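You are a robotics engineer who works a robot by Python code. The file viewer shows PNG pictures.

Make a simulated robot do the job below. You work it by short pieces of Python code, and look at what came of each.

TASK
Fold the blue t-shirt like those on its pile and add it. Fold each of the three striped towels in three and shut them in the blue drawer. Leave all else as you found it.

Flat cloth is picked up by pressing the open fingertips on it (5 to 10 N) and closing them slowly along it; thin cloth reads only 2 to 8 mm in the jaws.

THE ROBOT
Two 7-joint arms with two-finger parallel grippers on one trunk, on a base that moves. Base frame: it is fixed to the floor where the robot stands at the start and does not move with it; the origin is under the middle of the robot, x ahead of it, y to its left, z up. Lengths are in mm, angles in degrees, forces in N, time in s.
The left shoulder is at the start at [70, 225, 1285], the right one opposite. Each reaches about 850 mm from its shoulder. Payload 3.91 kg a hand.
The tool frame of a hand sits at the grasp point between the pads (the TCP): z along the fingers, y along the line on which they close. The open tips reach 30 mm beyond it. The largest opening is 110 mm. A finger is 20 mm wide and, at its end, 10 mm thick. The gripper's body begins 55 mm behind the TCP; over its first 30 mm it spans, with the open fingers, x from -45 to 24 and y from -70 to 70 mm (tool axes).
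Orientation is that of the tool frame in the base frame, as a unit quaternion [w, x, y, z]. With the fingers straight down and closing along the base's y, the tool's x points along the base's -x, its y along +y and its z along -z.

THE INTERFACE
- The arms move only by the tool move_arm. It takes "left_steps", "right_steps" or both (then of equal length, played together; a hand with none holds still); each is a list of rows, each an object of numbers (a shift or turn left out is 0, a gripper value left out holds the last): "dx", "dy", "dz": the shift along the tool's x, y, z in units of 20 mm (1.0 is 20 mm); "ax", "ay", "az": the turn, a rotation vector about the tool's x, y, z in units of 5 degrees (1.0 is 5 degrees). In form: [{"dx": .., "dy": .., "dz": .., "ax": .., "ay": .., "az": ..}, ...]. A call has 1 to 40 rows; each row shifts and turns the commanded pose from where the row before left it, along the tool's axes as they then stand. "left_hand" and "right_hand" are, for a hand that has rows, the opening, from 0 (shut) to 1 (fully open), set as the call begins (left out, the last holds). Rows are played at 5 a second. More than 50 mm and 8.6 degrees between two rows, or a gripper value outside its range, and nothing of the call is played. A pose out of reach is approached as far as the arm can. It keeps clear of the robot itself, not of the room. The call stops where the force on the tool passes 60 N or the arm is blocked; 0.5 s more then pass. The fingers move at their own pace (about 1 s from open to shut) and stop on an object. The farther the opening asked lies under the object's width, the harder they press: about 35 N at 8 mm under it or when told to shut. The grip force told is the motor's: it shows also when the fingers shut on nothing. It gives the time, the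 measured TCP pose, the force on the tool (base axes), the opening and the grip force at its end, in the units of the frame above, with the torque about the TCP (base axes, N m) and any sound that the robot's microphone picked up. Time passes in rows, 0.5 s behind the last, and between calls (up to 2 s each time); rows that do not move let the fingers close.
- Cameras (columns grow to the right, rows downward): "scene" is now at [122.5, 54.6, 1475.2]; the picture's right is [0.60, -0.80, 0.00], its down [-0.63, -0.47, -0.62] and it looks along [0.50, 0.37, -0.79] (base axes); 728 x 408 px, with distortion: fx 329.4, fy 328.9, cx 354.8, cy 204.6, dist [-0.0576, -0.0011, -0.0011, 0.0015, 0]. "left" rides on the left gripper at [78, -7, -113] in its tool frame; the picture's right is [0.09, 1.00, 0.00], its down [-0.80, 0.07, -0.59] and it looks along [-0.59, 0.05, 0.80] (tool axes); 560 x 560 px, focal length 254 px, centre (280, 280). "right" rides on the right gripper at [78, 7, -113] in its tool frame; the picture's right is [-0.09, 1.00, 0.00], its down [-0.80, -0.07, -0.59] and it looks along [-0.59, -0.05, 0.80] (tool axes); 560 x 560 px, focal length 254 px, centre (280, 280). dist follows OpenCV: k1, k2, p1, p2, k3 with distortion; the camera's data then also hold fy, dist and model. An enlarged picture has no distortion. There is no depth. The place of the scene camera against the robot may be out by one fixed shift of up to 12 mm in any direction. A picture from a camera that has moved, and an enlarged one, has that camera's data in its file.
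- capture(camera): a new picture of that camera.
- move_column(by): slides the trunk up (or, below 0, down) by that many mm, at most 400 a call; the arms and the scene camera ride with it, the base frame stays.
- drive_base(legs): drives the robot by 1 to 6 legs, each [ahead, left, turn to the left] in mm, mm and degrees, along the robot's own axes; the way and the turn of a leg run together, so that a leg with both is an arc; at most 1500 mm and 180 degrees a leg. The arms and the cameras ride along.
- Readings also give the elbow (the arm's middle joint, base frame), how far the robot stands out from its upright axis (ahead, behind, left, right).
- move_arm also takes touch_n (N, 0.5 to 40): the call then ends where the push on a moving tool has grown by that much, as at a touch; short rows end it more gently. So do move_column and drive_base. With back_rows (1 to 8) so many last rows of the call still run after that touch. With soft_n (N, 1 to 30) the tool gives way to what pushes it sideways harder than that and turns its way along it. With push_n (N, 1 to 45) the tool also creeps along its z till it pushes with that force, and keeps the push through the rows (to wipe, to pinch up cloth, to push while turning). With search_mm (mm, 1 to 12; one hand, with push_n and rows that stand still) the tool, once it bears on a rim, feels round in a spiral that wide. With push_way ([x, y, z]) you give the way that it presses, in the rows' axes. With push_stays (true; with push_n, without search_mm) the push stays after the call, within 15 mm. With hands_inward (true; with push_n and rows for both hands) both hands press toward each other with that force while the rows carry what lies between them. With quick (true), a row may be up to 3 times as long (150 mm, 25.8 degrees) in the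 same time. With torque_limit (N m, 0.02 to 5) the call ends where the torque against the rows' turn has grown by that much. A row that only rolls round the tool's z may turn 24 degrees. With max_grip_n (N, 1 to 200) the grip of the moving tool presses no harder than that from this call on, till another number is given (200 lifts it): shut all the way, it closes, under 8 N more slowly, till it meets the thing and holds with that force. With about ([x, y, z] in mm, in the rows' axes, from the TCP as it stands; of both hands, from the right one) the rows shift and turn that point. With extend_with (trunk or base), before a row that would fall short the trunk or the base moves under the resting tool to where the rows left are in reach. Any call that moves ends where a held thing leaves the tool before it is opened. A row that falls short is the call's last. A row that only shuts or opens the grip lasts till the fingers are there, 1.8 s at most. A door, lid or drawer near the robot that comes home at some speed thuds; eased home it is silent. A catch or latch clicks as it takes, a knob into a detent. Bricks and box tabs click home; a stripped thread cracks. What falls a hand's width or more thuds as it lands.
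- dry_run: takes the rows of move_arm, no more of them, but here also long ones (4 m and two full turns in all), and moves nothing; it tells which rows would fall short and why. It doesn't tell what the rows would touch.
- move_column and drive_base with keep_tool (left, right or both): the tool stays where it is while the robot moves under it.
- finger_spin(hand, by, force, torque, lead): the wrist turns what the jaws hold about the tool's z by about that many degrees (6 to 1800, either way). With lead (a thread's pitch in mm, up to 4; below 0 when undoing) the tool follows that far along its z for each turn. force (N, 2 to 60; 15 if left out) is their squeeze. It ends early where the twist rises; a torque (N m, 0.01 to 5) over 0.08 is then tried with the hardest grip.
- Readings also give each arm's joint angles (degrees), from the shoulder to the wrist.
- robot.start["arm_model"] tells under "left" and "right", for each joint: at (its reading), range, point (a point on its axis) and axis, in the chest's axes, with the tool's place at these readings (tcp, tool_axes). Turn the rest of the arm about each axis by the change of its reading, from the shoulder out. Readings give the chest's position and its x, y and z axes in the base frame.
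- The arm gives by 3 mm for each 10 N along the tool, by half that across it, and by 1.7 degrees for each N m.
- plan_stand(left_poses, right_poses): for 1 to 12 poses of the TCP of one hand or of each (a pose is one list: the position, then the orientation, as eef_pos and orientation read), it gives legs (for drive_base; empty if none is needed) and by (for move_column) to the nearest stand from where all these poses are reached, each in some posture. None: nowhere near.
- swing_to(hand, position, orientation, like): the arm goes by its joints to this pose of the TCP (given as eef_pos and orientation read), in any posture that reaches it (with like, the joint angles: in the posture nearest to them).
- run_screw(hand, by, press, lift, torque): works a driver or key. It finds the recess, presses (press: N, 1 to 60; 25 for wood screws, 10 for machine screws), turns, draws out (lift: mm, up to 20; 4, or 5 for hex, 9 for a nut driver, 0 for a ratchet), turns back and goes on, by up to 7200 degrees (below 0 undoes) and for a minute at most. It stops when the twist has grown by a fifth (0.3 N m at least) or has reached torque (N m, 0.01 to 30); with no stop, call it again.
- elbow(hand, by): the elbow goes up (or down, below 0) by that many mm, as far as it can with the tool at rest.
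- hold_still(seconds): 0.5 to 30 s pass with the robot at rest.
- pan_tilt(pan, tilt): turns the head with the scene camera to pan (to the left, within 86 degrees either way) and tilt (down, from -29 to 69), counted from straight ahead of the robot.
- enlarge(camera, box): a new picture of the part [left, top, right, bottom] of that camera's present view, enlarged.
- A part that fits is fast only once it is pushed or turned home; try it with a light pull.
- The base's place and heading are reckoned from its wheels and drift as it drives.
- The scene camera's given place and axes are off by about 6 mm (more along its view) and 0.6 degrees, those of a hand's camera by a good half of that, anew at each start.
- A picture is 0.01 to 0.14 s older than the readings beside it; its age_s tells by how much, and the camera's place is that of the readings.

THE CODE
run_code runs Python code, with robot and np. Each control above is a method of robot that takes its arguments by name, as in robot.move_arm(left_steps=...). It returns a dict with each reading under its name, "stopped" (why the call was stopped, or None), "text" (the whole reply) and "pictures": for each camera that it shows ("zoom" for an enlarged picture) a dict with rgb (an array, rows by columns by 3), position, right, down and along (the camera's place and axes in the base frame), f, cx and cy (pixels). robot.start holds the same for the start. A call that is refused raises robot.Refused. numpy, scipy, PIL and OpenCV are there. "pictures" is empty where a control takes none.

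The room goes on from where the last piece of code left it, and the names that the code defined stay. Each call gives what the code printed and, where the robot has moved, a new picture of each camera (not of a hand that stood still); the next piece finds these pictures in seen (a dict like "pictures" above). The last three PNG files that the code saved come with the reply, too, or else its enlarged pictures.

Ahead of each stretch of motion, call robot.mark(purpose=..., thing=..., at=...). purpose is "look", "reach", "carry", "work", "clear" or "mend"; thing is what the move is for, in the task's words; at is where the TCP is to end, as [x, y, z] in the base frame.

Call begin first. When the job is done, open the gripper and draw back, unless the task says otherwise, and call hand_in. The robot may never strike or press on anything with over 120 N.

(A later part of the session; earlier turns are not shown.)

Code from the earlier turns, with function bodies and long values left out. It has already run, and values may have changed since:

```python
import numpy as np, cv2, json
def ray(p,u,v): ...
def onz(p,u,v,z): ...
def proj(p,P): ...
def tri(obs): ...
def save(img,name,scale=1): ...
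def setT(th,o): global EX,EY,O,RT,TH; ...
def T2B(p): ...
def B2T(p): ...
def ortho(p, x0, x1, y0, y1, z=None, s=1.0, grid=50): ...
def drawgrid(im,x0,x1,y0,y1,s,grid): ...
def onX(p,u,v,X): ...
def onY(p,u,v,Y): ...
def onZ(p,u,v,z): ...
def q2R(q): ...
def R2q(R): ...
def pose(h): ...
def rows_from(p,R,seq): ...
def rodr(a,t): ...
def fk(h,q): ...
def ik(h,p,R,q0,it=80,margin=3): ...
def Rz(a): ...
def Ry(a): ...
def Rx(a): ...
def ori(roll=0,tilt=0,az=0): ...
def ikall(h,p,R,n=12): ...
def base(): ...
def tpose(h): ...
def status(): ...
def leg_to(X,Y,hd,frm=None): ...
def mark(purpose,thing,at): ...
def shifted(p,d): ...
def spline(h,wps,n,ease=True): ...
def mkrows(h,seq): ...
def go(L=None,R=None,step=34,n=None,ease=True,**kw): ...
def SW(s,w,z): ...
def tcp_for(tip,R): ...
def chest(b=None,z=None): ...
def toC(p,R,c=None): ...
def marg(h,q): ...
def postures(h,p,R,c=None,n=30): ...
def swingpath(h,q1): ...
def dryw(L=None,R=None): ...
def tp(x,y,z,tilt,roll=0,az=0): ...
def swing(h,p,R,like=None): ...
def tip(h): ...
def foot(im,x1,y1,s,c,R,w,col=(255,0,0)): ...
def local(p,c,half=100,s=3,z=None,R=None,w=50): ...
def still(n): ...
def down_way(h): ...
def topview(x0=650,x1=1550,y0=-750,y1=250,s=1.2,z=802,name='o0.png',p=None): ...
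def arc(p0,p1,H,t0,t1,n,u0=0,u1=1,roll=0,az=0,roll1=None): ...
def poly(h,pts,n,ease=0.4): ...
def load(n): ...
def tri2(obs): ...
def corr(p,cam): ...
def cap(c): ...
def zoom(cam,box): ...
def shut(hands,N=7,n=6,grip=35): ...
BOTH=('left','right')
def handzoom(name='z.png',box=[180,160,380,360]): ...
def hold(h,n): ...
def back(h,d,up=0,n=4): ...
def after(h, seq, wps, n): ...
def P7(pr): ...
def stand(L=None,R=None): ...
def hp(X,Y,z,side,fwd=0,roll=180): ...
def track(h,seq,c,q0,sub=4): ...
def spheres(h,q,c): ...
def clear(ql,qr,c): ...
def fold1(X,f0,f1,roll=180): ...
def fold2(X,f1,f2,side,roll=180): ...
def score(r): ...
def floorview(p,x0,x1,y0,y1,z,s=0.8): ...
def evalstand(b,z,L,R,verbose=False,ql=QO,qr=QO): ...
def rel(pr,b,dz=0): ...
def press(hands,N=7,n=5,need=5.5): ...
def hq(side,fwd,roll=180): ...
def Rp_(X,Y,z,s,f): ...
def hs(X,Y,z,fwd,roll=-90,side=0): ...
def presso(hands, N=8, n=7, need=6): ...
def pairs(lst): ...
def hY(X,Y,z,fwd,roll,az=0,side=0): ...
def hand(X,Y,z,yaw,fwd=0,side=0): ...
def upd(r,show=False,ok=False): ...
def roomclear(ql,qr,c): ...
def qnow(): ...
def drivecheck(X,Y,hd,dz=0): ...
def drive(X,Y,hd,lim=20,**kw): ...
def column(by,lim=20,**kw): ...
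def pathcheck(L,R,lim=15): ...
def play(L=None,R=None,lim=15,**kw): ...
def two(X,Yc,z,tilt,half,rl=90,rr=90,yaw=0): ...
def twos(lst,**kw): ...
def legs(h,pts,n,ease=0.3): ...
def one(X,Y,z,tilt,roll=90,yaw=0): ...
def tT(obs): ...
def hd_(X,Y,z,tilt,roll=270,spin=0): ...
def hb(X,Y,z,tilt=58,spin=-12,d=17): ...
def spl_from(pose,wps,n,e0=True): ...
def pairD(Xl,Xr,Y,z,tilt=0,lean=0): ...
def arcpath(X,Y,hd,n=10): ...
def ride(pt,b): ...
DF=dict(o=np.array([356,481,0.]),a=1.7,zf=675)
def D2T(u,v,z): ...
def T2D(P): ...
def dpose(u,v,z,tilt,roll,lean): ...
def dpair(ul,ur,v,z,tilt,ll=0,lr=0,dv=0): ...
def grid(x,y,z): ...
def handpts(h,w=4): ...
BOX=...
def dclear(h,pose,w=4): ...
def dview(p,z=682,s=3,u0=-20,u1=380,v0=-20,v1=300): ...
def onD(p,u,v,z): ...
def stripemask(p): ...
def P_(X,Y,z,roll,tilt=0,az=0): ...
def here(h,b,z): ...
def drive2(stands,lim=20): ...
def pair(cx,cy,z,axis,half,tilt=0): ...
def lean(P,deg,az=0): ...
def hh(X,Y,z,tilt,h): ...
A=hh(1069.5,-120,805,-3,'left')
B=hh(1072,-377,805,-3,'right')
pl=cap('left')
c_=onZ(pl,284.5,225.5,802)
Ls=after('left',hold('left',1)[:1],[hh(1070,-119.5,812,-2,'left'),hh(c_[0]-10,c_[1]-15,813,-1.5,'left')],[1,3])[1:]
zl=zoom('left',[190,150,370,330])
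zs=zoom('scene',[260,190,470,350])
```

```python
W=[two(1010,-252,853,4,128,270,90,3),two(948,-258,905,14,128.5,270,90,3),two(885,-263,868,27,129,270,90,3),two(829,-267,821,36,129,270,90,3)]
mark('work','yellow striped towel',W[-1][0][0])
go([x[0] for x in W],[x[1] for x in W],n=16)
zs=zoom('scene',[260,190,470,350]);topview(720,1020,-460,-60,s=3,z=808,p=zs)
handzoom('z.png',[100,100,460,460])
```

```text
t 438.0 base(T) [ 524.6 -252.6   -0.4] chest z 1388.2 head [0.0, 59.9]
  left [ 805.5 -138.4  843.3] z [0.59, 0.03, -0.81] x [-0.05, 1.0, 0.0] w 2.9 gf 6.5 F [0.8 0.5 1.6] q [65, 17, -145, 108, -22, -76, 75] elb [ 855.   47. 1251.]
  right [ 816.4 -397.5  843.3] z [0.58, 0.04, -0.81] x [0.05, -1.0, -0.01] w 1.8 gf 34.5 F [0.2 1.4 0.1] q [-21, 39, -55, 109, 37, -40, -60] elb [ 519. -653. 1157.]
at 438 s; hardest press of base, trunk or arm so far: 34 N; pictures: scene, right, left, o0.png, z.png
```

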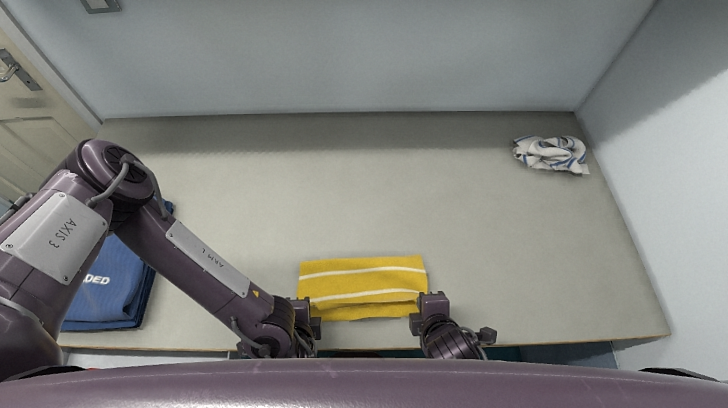

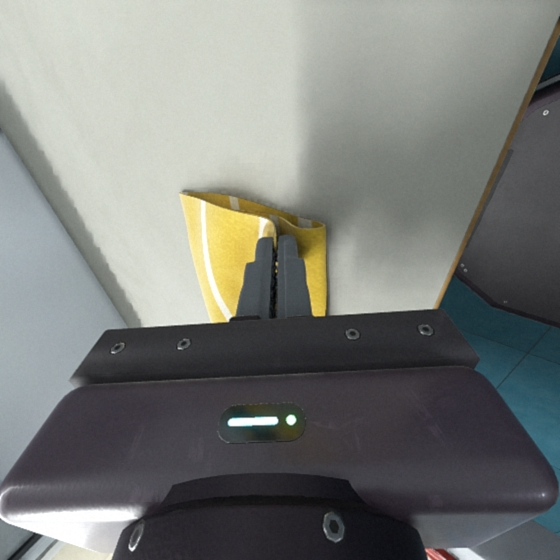

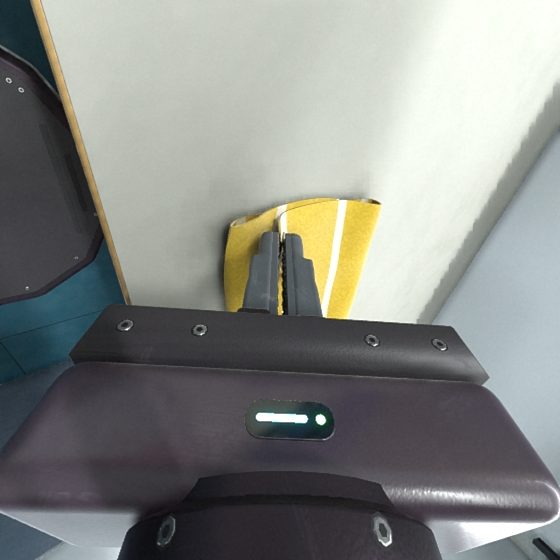

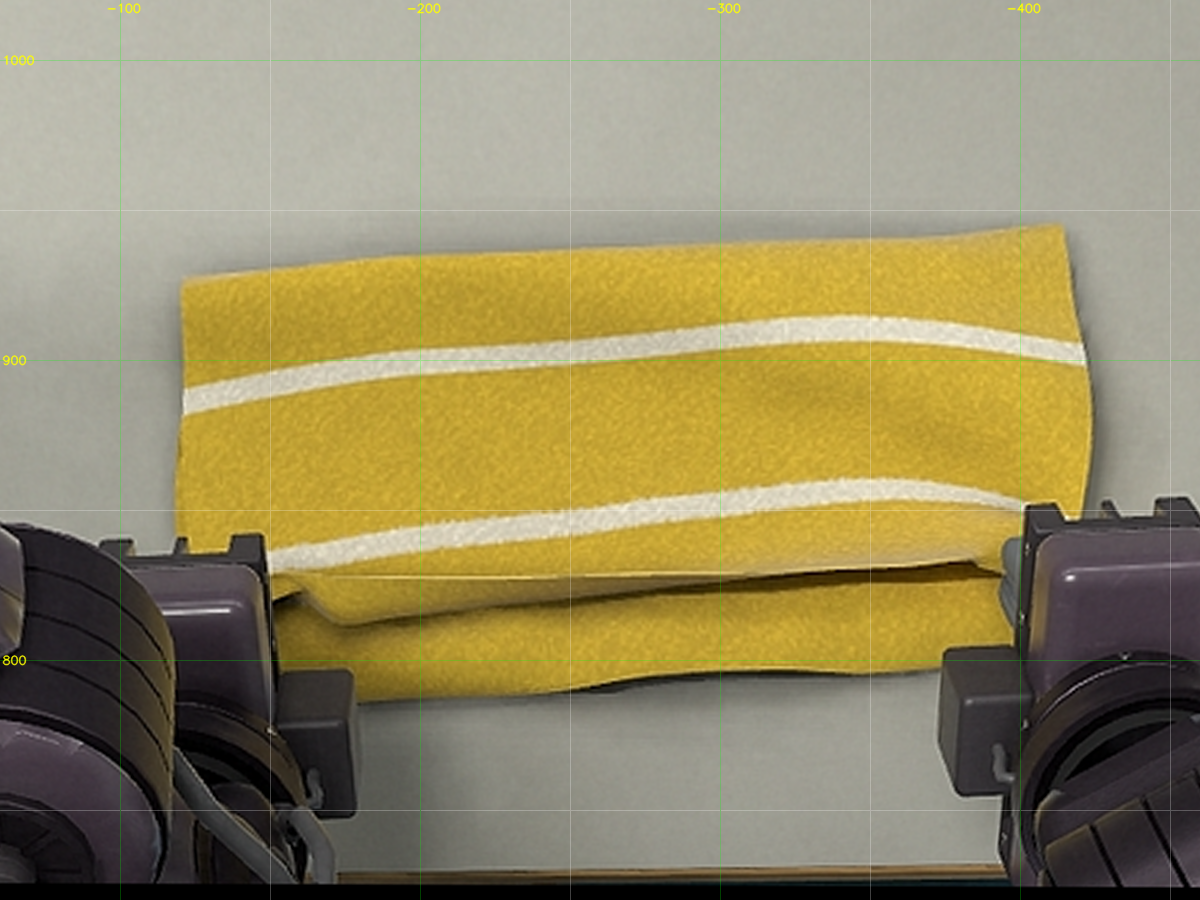

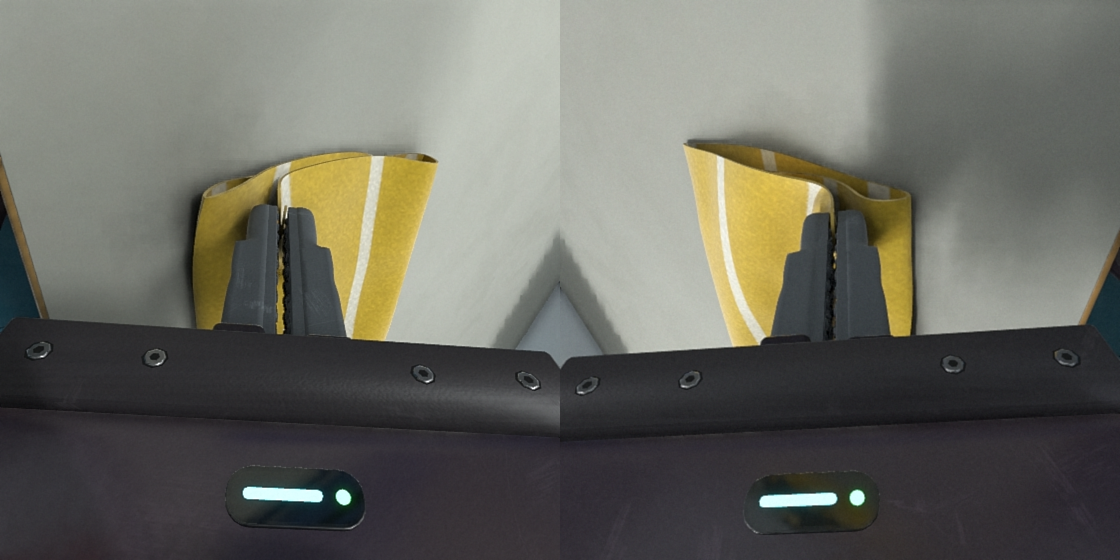

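```python
def tw(X,Y,z,t,half=129,yaw=3): return two(X,Y,z,t,half,270,90,yaw)
W=[tw(826,-267,820,36),tw(790,-269,817,36),tw(775,-269,835,26,124),tw(810,-270,845,6,112)]
Ls=after('left',hold('left',1),[w[0] for w in W],[3,4,3,4]);Rs=after('right',hold('right',1),[w[1] for w in W],[3,4,3,4])
mark('clear','yellow striped towel',Ls[-1][0])
play(Ls,Rs,lg=0.19,rg=0.19)
zs=zoom('scene',[260,190,470,350]);topview(720,1020,-460,-60,s=3,z=808,p=zs)
handzoom('z.png',[130,90,470,430])
```

```text
t 442.9 base(T) [ 524.6 -252.6   -0.4] chest z 1389.0 head [0.0, 59.9]
  left [ 800.7 -158.3  874.3] z [0.1, 0.01, -0.99] x [-0.06, 1.0, 0.0] w 20.8 gf 0.1 F [ 1.5 -0.5  1.5] q [52, 34, -104, 110, -62, -47, 72] elb [ 799.  125. 1224.]
  right [ 813.1 -381.1  874.1] z [0.11, 0.01, -0.99] x [0.05, -1.0, 0.0] w 20.8 gf 0.1 F [-1.3  0.7 -0.7] q [-26, 18, -25, 115, -4, -78, -58] elb [ 485. -563. 1124.]
at 443 s; hardest press of base, trunk or arm so far: 34 N; pictures: scene, right, left, o0.png, z.png
```

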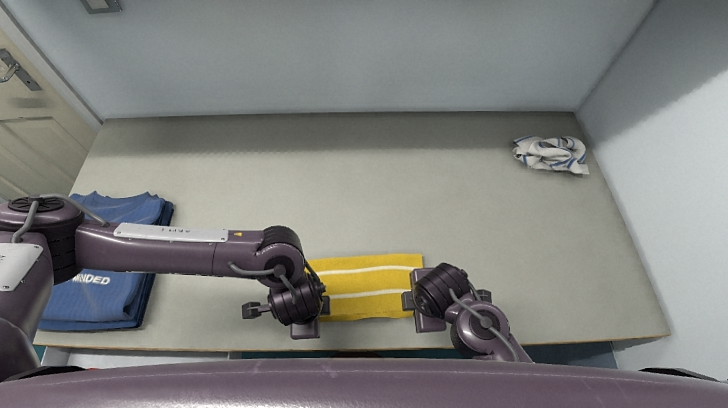

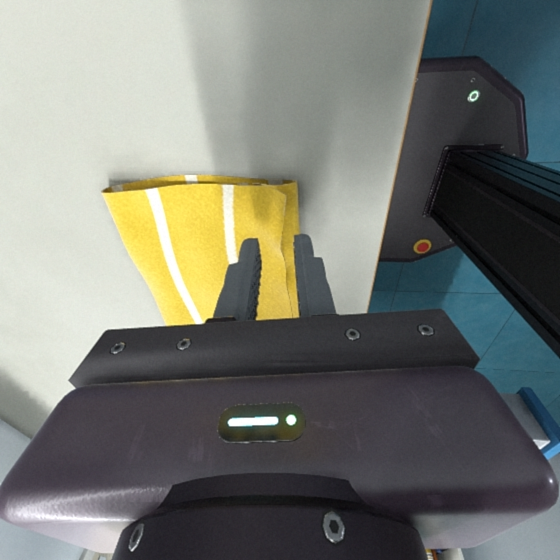

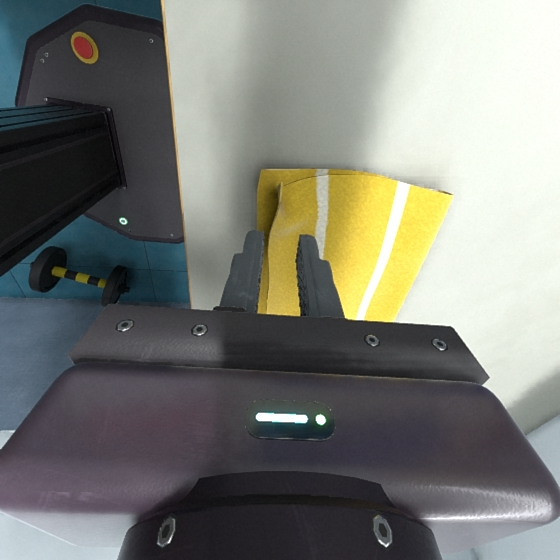

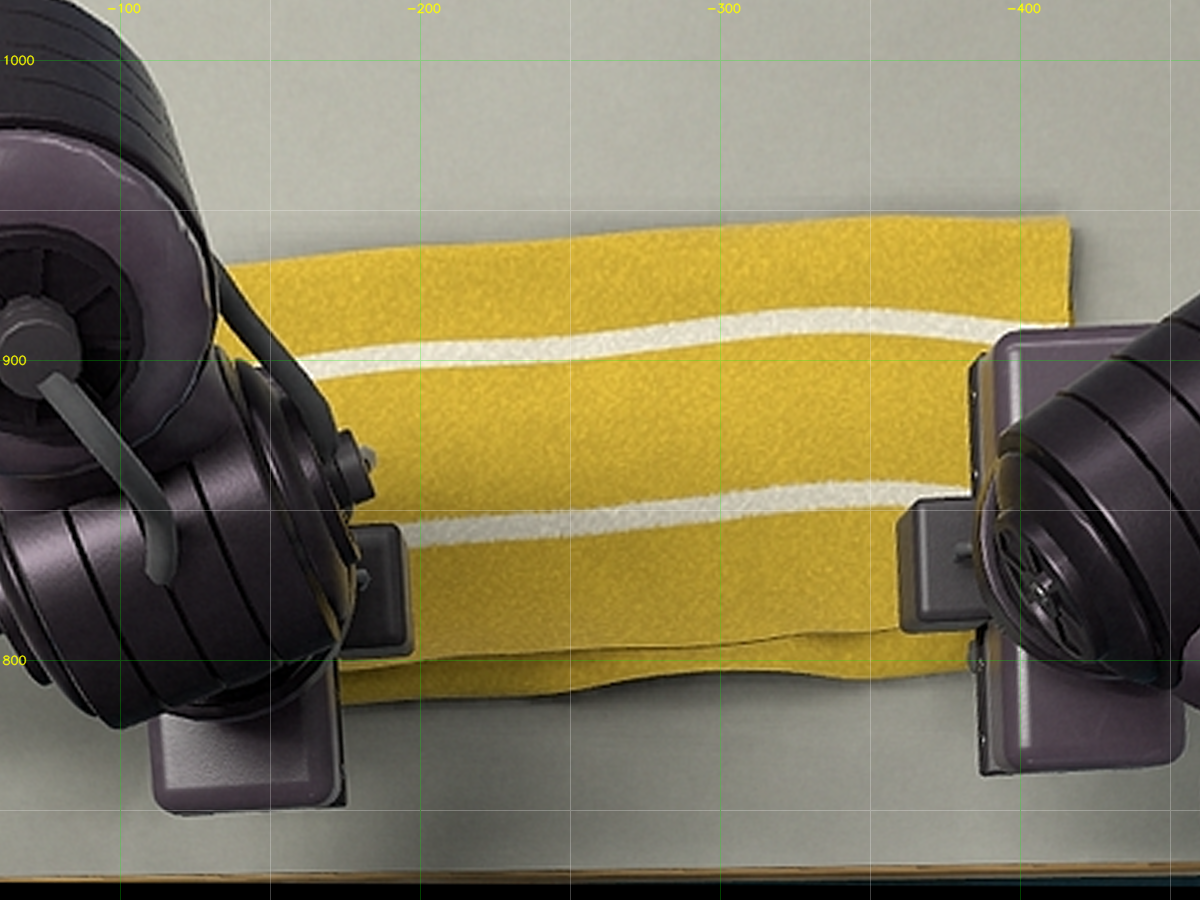

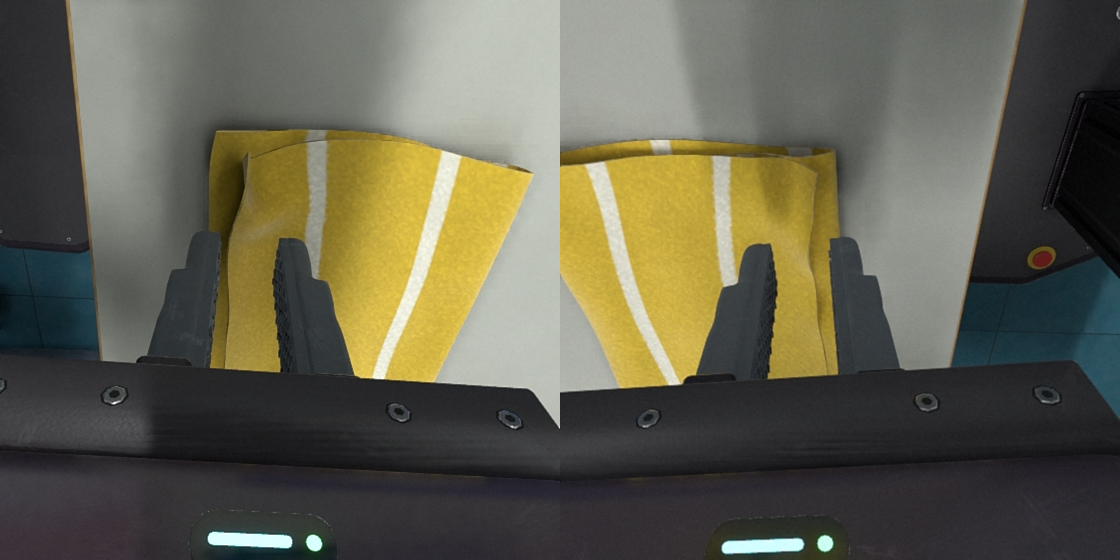

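```python
pl=cap('left');pr=cap('right')
A=hh(803,-152,807,4,'left');B=hh(818,-383,807,4,'right')
a=local(pl,[803,-152,0],half=70,s=4,z=805,R=A[1],w=46);b=local(pr,[818,-383,0],half=70,s=4,z=805,R=B[1],w=46)
save(np.hstack([a,b]),'o1.png')
print([onZ(pl,u,v,804).round(1) for u,v in[(261,170),(257,200),(257,230),(258,310)]],[onZ(pr,u,v,804).round(1) for u,v in[(297,182),(299,210),(299,232),(298,315)]])
```

```text
[array([ 789.8, -123.1,  804. ]), array([ 789.1, -143.7,  804. ]), array([ 791.3, -167. ,  804. ]), array([ 800.3, -251.2,  804. ])] [array([ 806.5, -411.1,  804. ]), array([ 804.9, -391.1,  804. ]), array([ 804.8, -373.4,  804. ]), array([ 805.1, -283.4,  804. ])]
at 443 s; hardest press of base, trunk or arm so far: 34 N; pictures: o1.png
```

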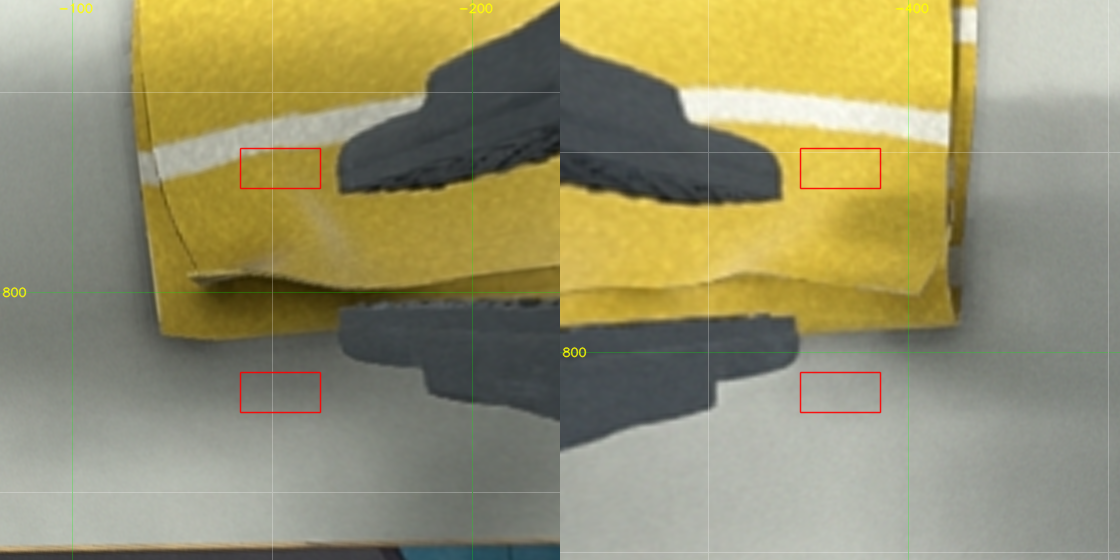

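```python
A=one(808.5,-153,807,3.5,270,3);B=one(824,-382,807,3.5,90,3)
mark('reach','yellow striped towel',A[0])
go([A],[B],n=5,lg=0.42,rg=0.42,show=False)
press(BOTH,8,5,6)
handzoom('z1.png',[190,150,370,330])
shut(BOTH,7,6,45)
handzoom('z2.png',[190,150,370,330])
```

```text
press [4.3, 7.1] [array([ 809.2, -153.1,  802.3]), array([ 825.4, -381.7,  802.1])]
press [7.3, 7.3] [array([ 809.2, -153. ,  802.2]), array([ 825.4, -381.7,  802.1])]
t 450.1 base(T) [ 524.6 -252.6   -0.4] chest z 1389.0 head [0.0, 59.9]
  left [ 807.4 -153.5  832.8] z [0.07, -0.0, -1.0] x [-0.04, 1.0, -0.01] w 2.9 gf 34.4 F [ 0.6 -0.9  6.4] q [50, 34, -106, 102, -53, -43, 61] elb [ 793.  123. 1216.]
  right [ 824.1 -381.5  832.8] z [0.06, 0.0, -1.0] x [0.05, -1.0, 0.0] w 3.1 gf 24.2 F [-1.3 -0.5  6.6] q [-23, 14, -24, 105, -6, -75, -59] elb [ 501. -543. 1112.]
left tip [ 809.4 -153.5  802.9]
right tip [ 826.1 -381.4  802.9]
at 450 s; hardest press of base, trunk or arm so far: 34 N; pictures: scene, right, left, z1.png, z2.png
```

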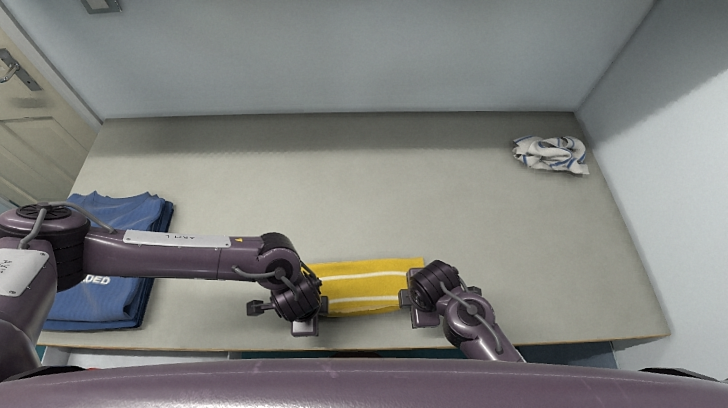

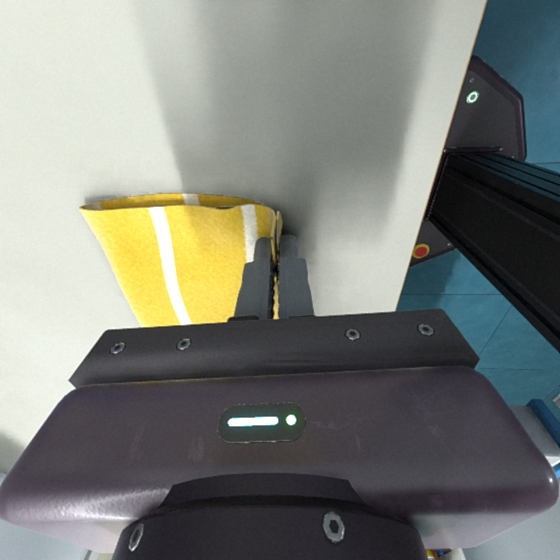

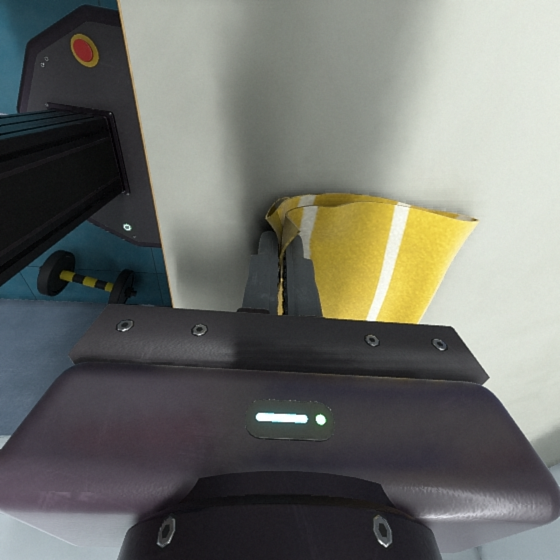

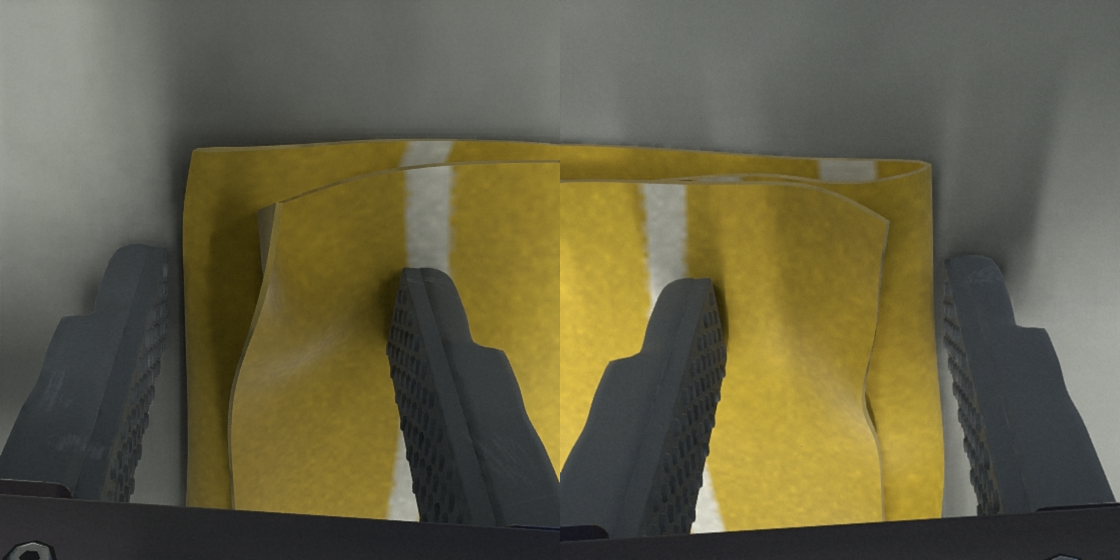

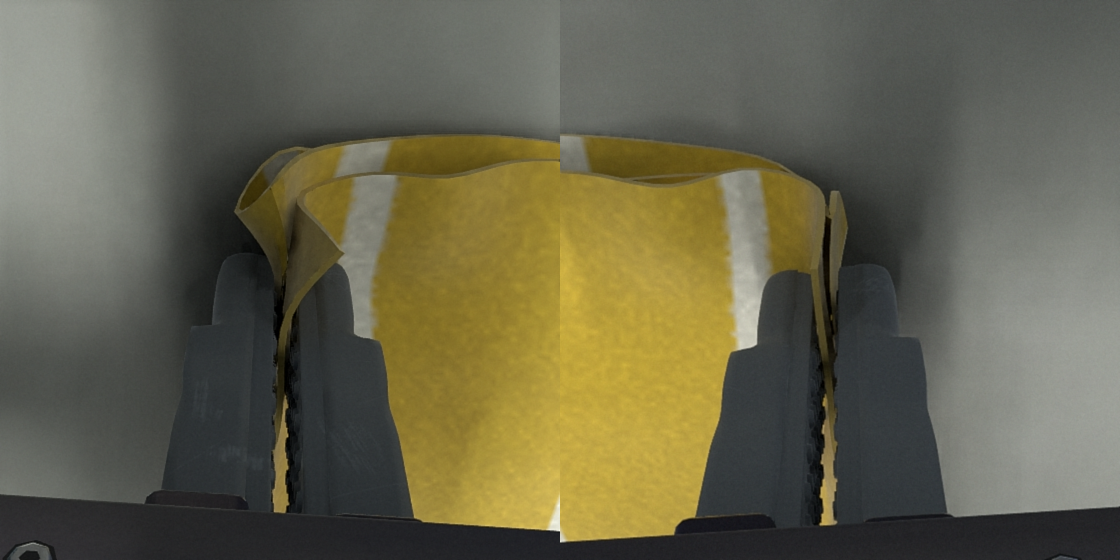

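```python
W=[tw(808,-267,835,24,114,3.5),tw(805,-263,885,26,114,2.5),tw(822,-257,935,16,114,1),tw(840,-253,960,10,114,0)]
mark('carry','yellow striped towel',W[-1][0][0])
go([x[0] for x in W],[x[1] for x in W],n=12)
handzoom('z2.png',[170,110,390,330])
```

```text
t 454.6 base(T) [ 524.6 -252.5   -0.4] chest z 1388.3 head [0.0, 59.9]
  left [ 833.9 -138.9  988.9] z [0.17, 0.01, -0.99] x [-0.0, 1.0, 0.0] w 2.9 gf 34.9 F [ 1.  -0.5  1. ] q [-24, 13, -21, 131, -22, -95, -43] elb [ 495.   32. 1112.]
  right [ 834.1 -367.3  987.5] z [0.17, 0.0, -0.99] x [0.0, -1.0, 0.0] w 3.1 gf 23.9 F [-2.4  0.6 -1.2] q [-13, 28, -44, 130, 34, -96, -74] elb [ 552. -607. 1121.]
at 455 s; hardest press of base, trunk or arm so far: 34 N; pictures: scene, right, left, z2.png
```

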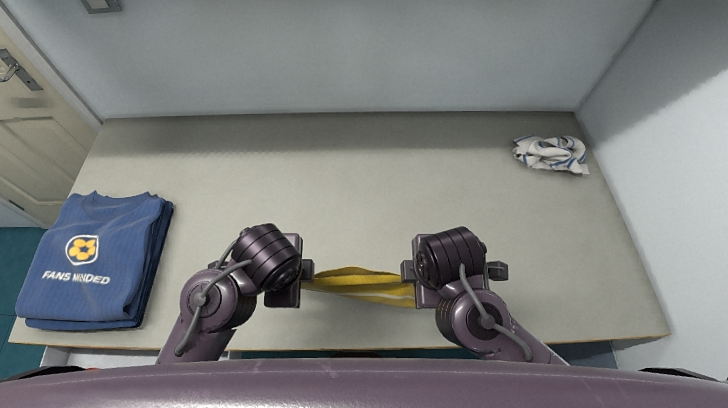

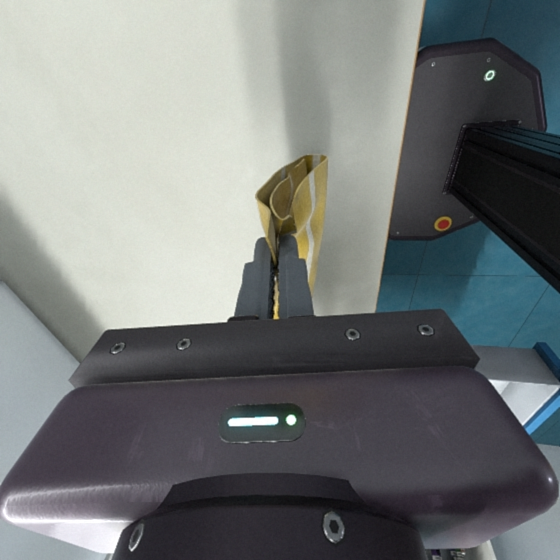

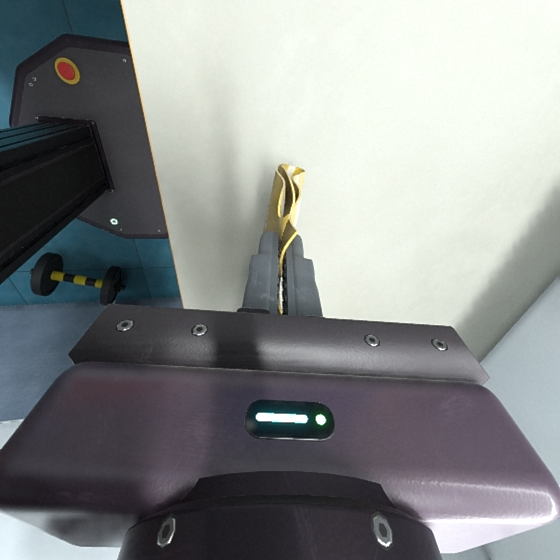

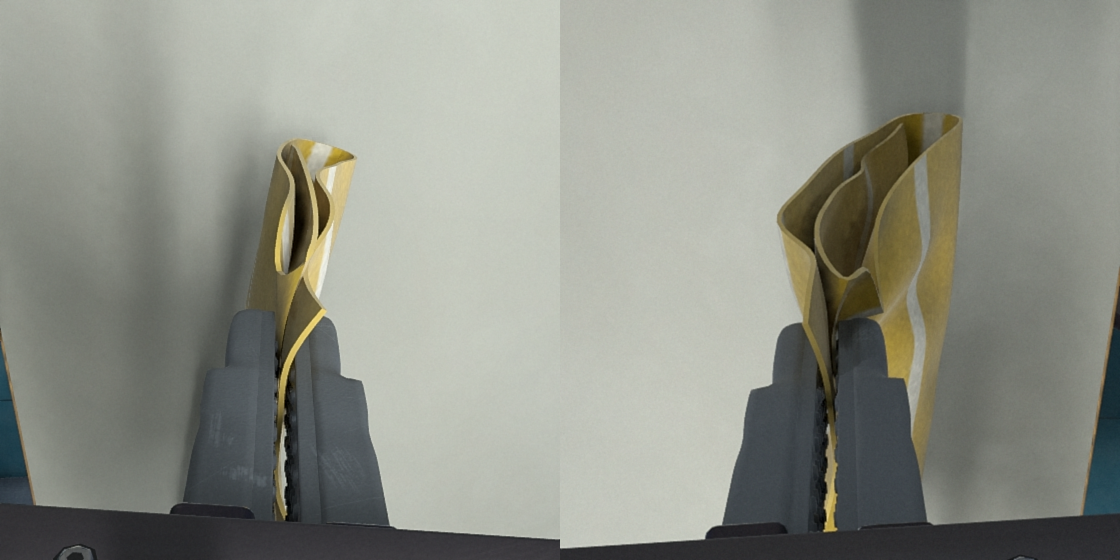

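```python
zs=zoom('scene',[290,240,440,325]);save(zs['rgb'],'z.png',2)
zr=zoom('right',[235,145,345,325]);save(zr['rgb'],'z1.png',1.8)
```

```text
at 455 s; hardest press of base, trunk or arm so far: 34 N; pictures: z.png, z1.png
```

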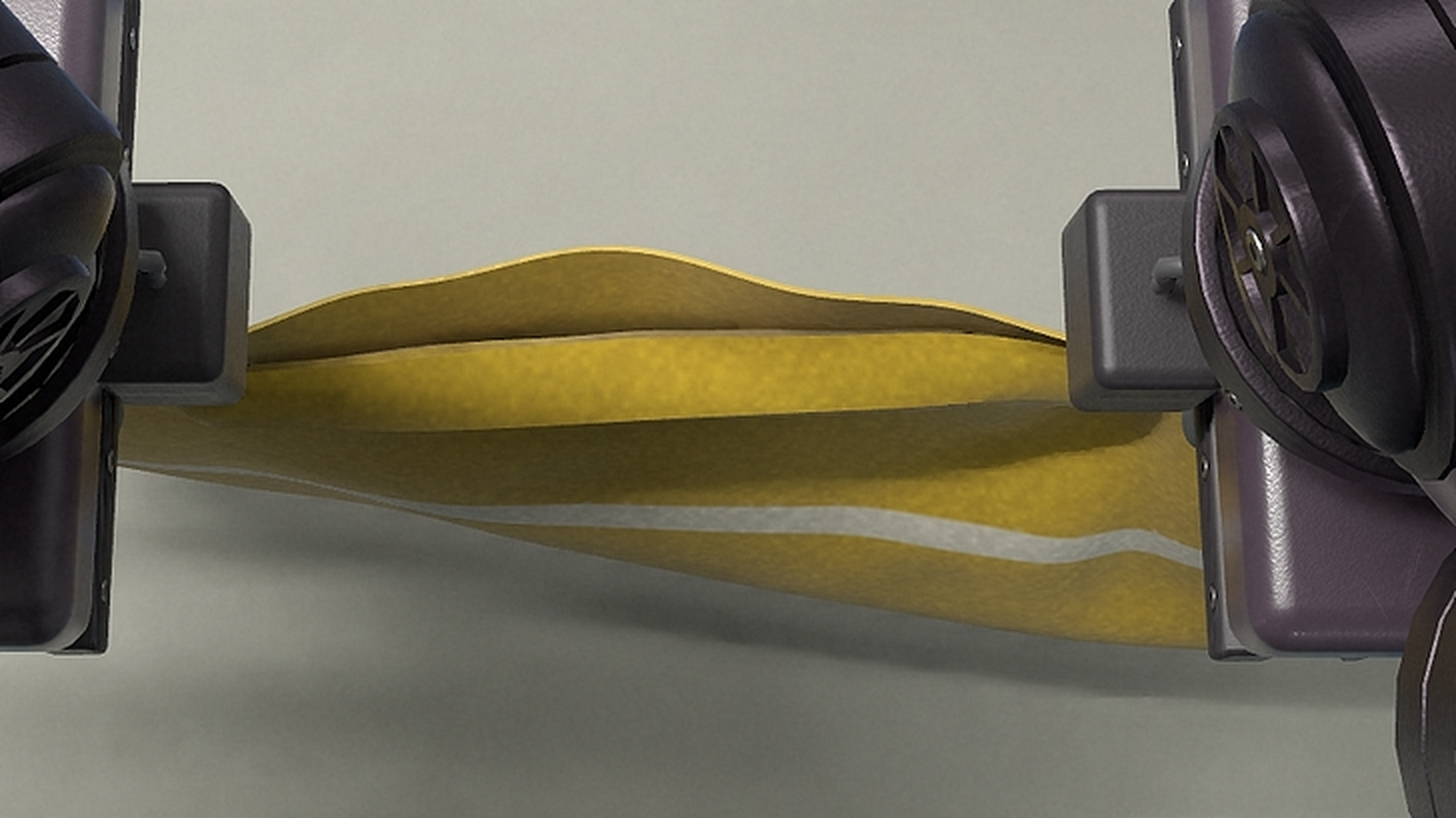

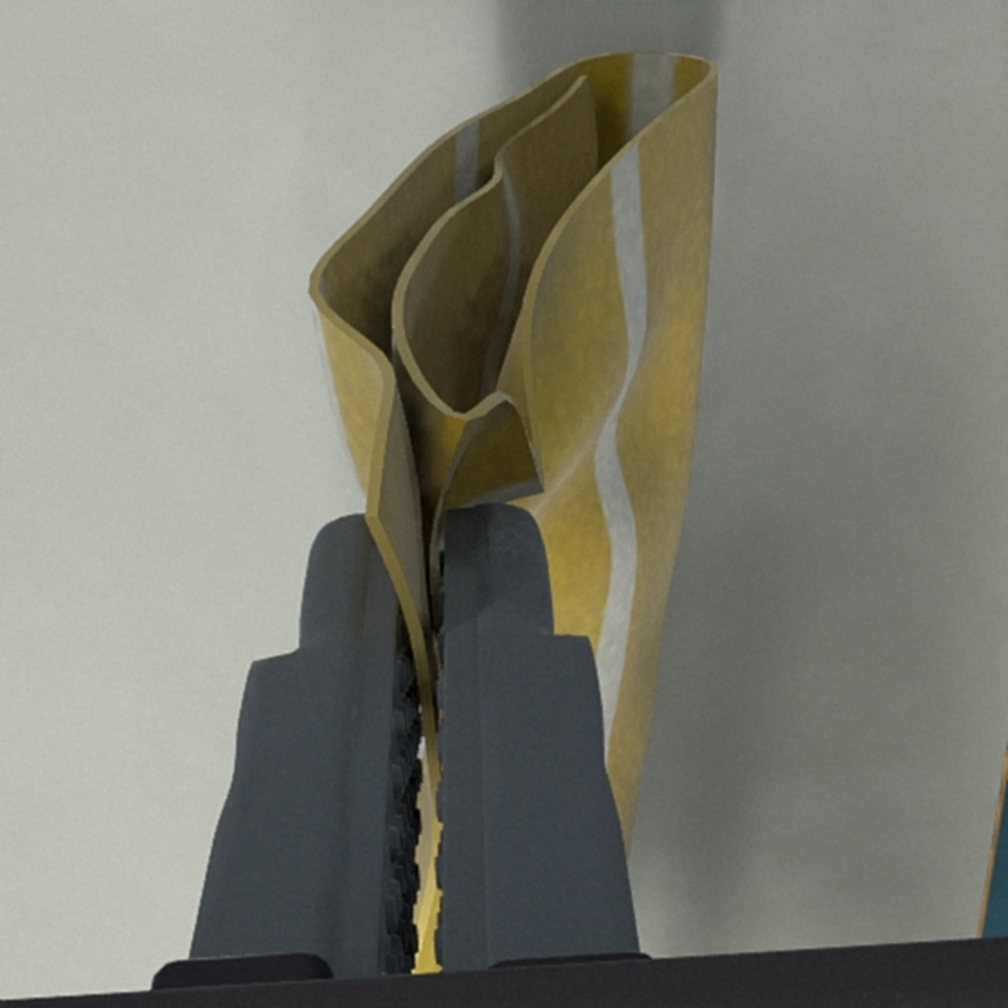

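```python
mark('carry','yellow striped towel',[390,230,988])
drive2([(503,-85,90)])
pl=cap('left');pr=cap('right');ps=cap('scene');save(ps['rgb'],'s.png',2)
```

```text
clearance wall,back,shelf,mast-table,mast-drawer,base-shelves,dumbbell [300. 461. 247. 117. 149. 190. 241.]
t 459.5 base(T) [499.4 -85.7  93.2] chest z 1388.3 head [0.0, 59.9]
  left [373.9 215.2 988.2] z [-0.01, 0.17, -0.99] x [-1.0, -0.06, 0.0] w 2.9 gf 34.8 F [-2.4  0.5  1.5] q [-24, 12, -21, 131, -22, -95, -43] elb [ 223. -133. 1112.]
  right [601.9 227.1 986.6] z [-0.01, 0.17, -0.99] x [1.0, 0.05, 0.0] w 3.1 gf 23.2 F [-1.  -2.4  1.3] q [-13, 28, -43, 130, 34, -96, -74] elb [ 856.  -43. 1121.]
at 460 s; hardest press of base, trunk or arm so far: 34 N; pictures: scene, right, left, s.png
```

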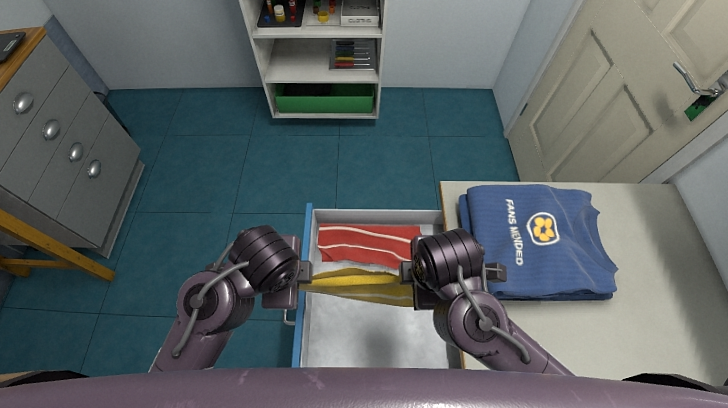

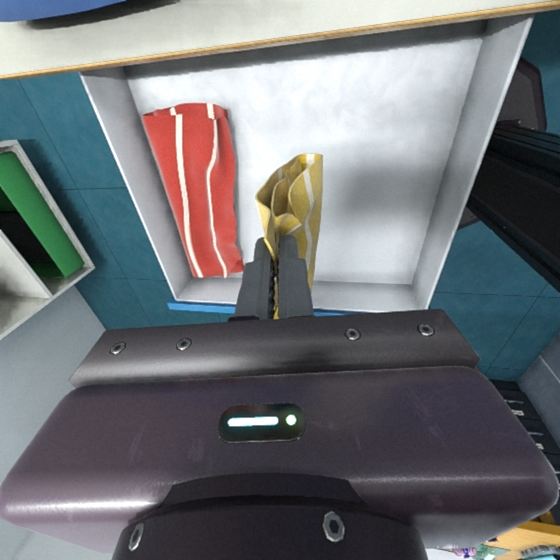

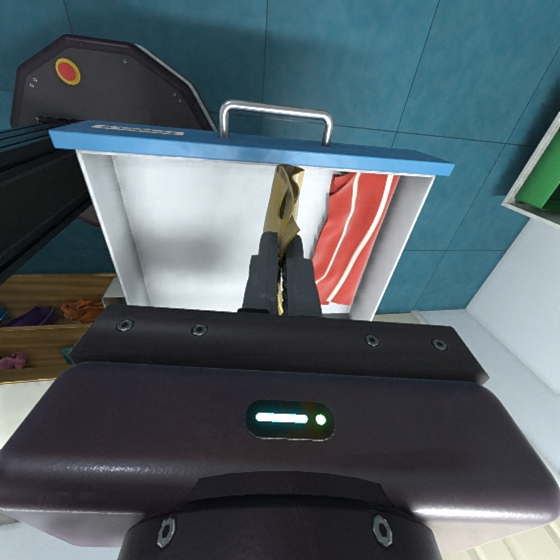

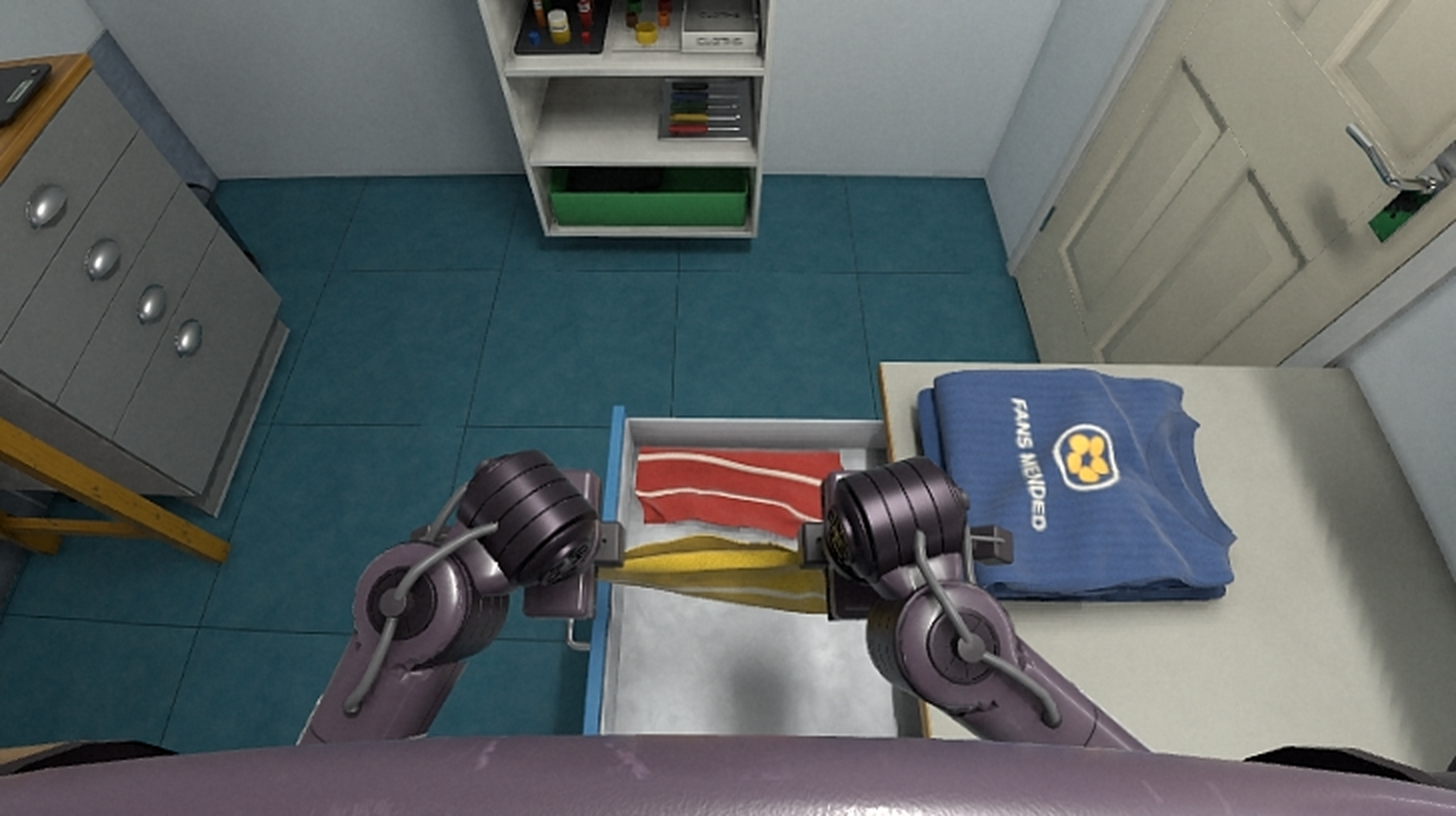

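```python
c1=onZ(pl,434,177,760);c2=onZ(pl,77,152,760);print(c1,c2,[onZ(pr,u,v,760).round() for u,v in[(81,74),(176,299),(429,306),(531,18)]])
e1=onZ(pr,0,75,800);e2=onZ(pr,555,7,800);print(e1,e2,np.degrees(np.arctan2(e2[0]-e1[0],e1[1]-e2[1])),np.degrees(np.arctan2(c2[0]-c1[0],c1[1]-c2[1])))
print('tri',tT([(pl,434,177),(pr,176,299)]),tT([(pl,77,152),(pr,429,306)]))
```

```text
[359.3 481.2 760. ] [377.5  29.4 760. ] [array([707., 496., 760.]), array([362., 483., 760.]), array([397.,  30., 760.]), array([725.,  46., 760.])]
[708.2 560.6 800. ] [725.1  52.1 800. ] 1.9051577354125484 2.3060775100506277
tri (array([359.8, 484. , 757.6]), [0.5, 0.5]) (array([381.8,  20.7, 741.9]), [0.4, 0.4])
at 460 s; hardest press of base, trunk or arm so far: 34 N; pictures: none, as the robot has not moved
```

```python
DF.update(o=np.array([359.5,481.5,0]),a=2.1);BOX['floor']=([0,0,600],[500,453,680])
W=[dpair(48,276,*a) for a in [(150,900,10,0,0),(100,828,14,0,4),(150,808,22,0,8),(200,775,28,-2,12),(245,732,30,-3,14),(283,697,30,-4,14)]]
for l,r in W: print(dclear('left',l),dclear('right',r))
Ls=spline('left',[w[0] for w in W[:2]],9,True);Rs=spline('right',[w[1] for w in W[:2]],9,True)
Ls=after('left',Ls,[w[0] for w in W[2:]],[3,3,3,4]);Rs=after('right',Rs,[w[1] for w in W[2:]],[3,3,3,4])
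if dryw(Ls,Rs):
    mark('carry','yellow striped towel',Ls[-1][0])
    play(Ls,Rs)
    handzoom('z2.png',[120,80,440,400]);zc=zoom('scene',[270,200,490,370]);save(dview(zc,690,2.6,v1=380),'o0.png')
```

```text
{} {}
{} {}
{} {}
{'front': 38} {}
{'front': 26} {}
{'front': 27, 'floor': 10} {'table': 25, 'near': 38, 'floor': 9}
DRY: every row is in reach
t 464.7 base(T) [499.5 -85.7  93.2] chest z 1388.6 head [0.0, 59.9]
  left [421.3 185.4 723. ] z [-0.07, 0.5, -0.86] x [-1.0, -0.04, 0.06] w 2.9 gf 34.7 F [-0.7  2.6  1.4] q [5, 22, -87, 75, 38, -48, -34] elb [ 181.   -5. 1104.]
  right [640.  192.6 721.9] z [0.19, 0.51, -0.84] x [0.97, 0.03, 0.24] w 3.0 gf 23.7 F [-1.5 -0.9 -2.1] q [-24, 8, -38, 77, 41, -26, -84] elb [ 760. -112. 1110.]
at 465 s; hardest press of base, trunk or arm so far: 34 N; pictures: scene, right, left, z2.png, o0.png
```

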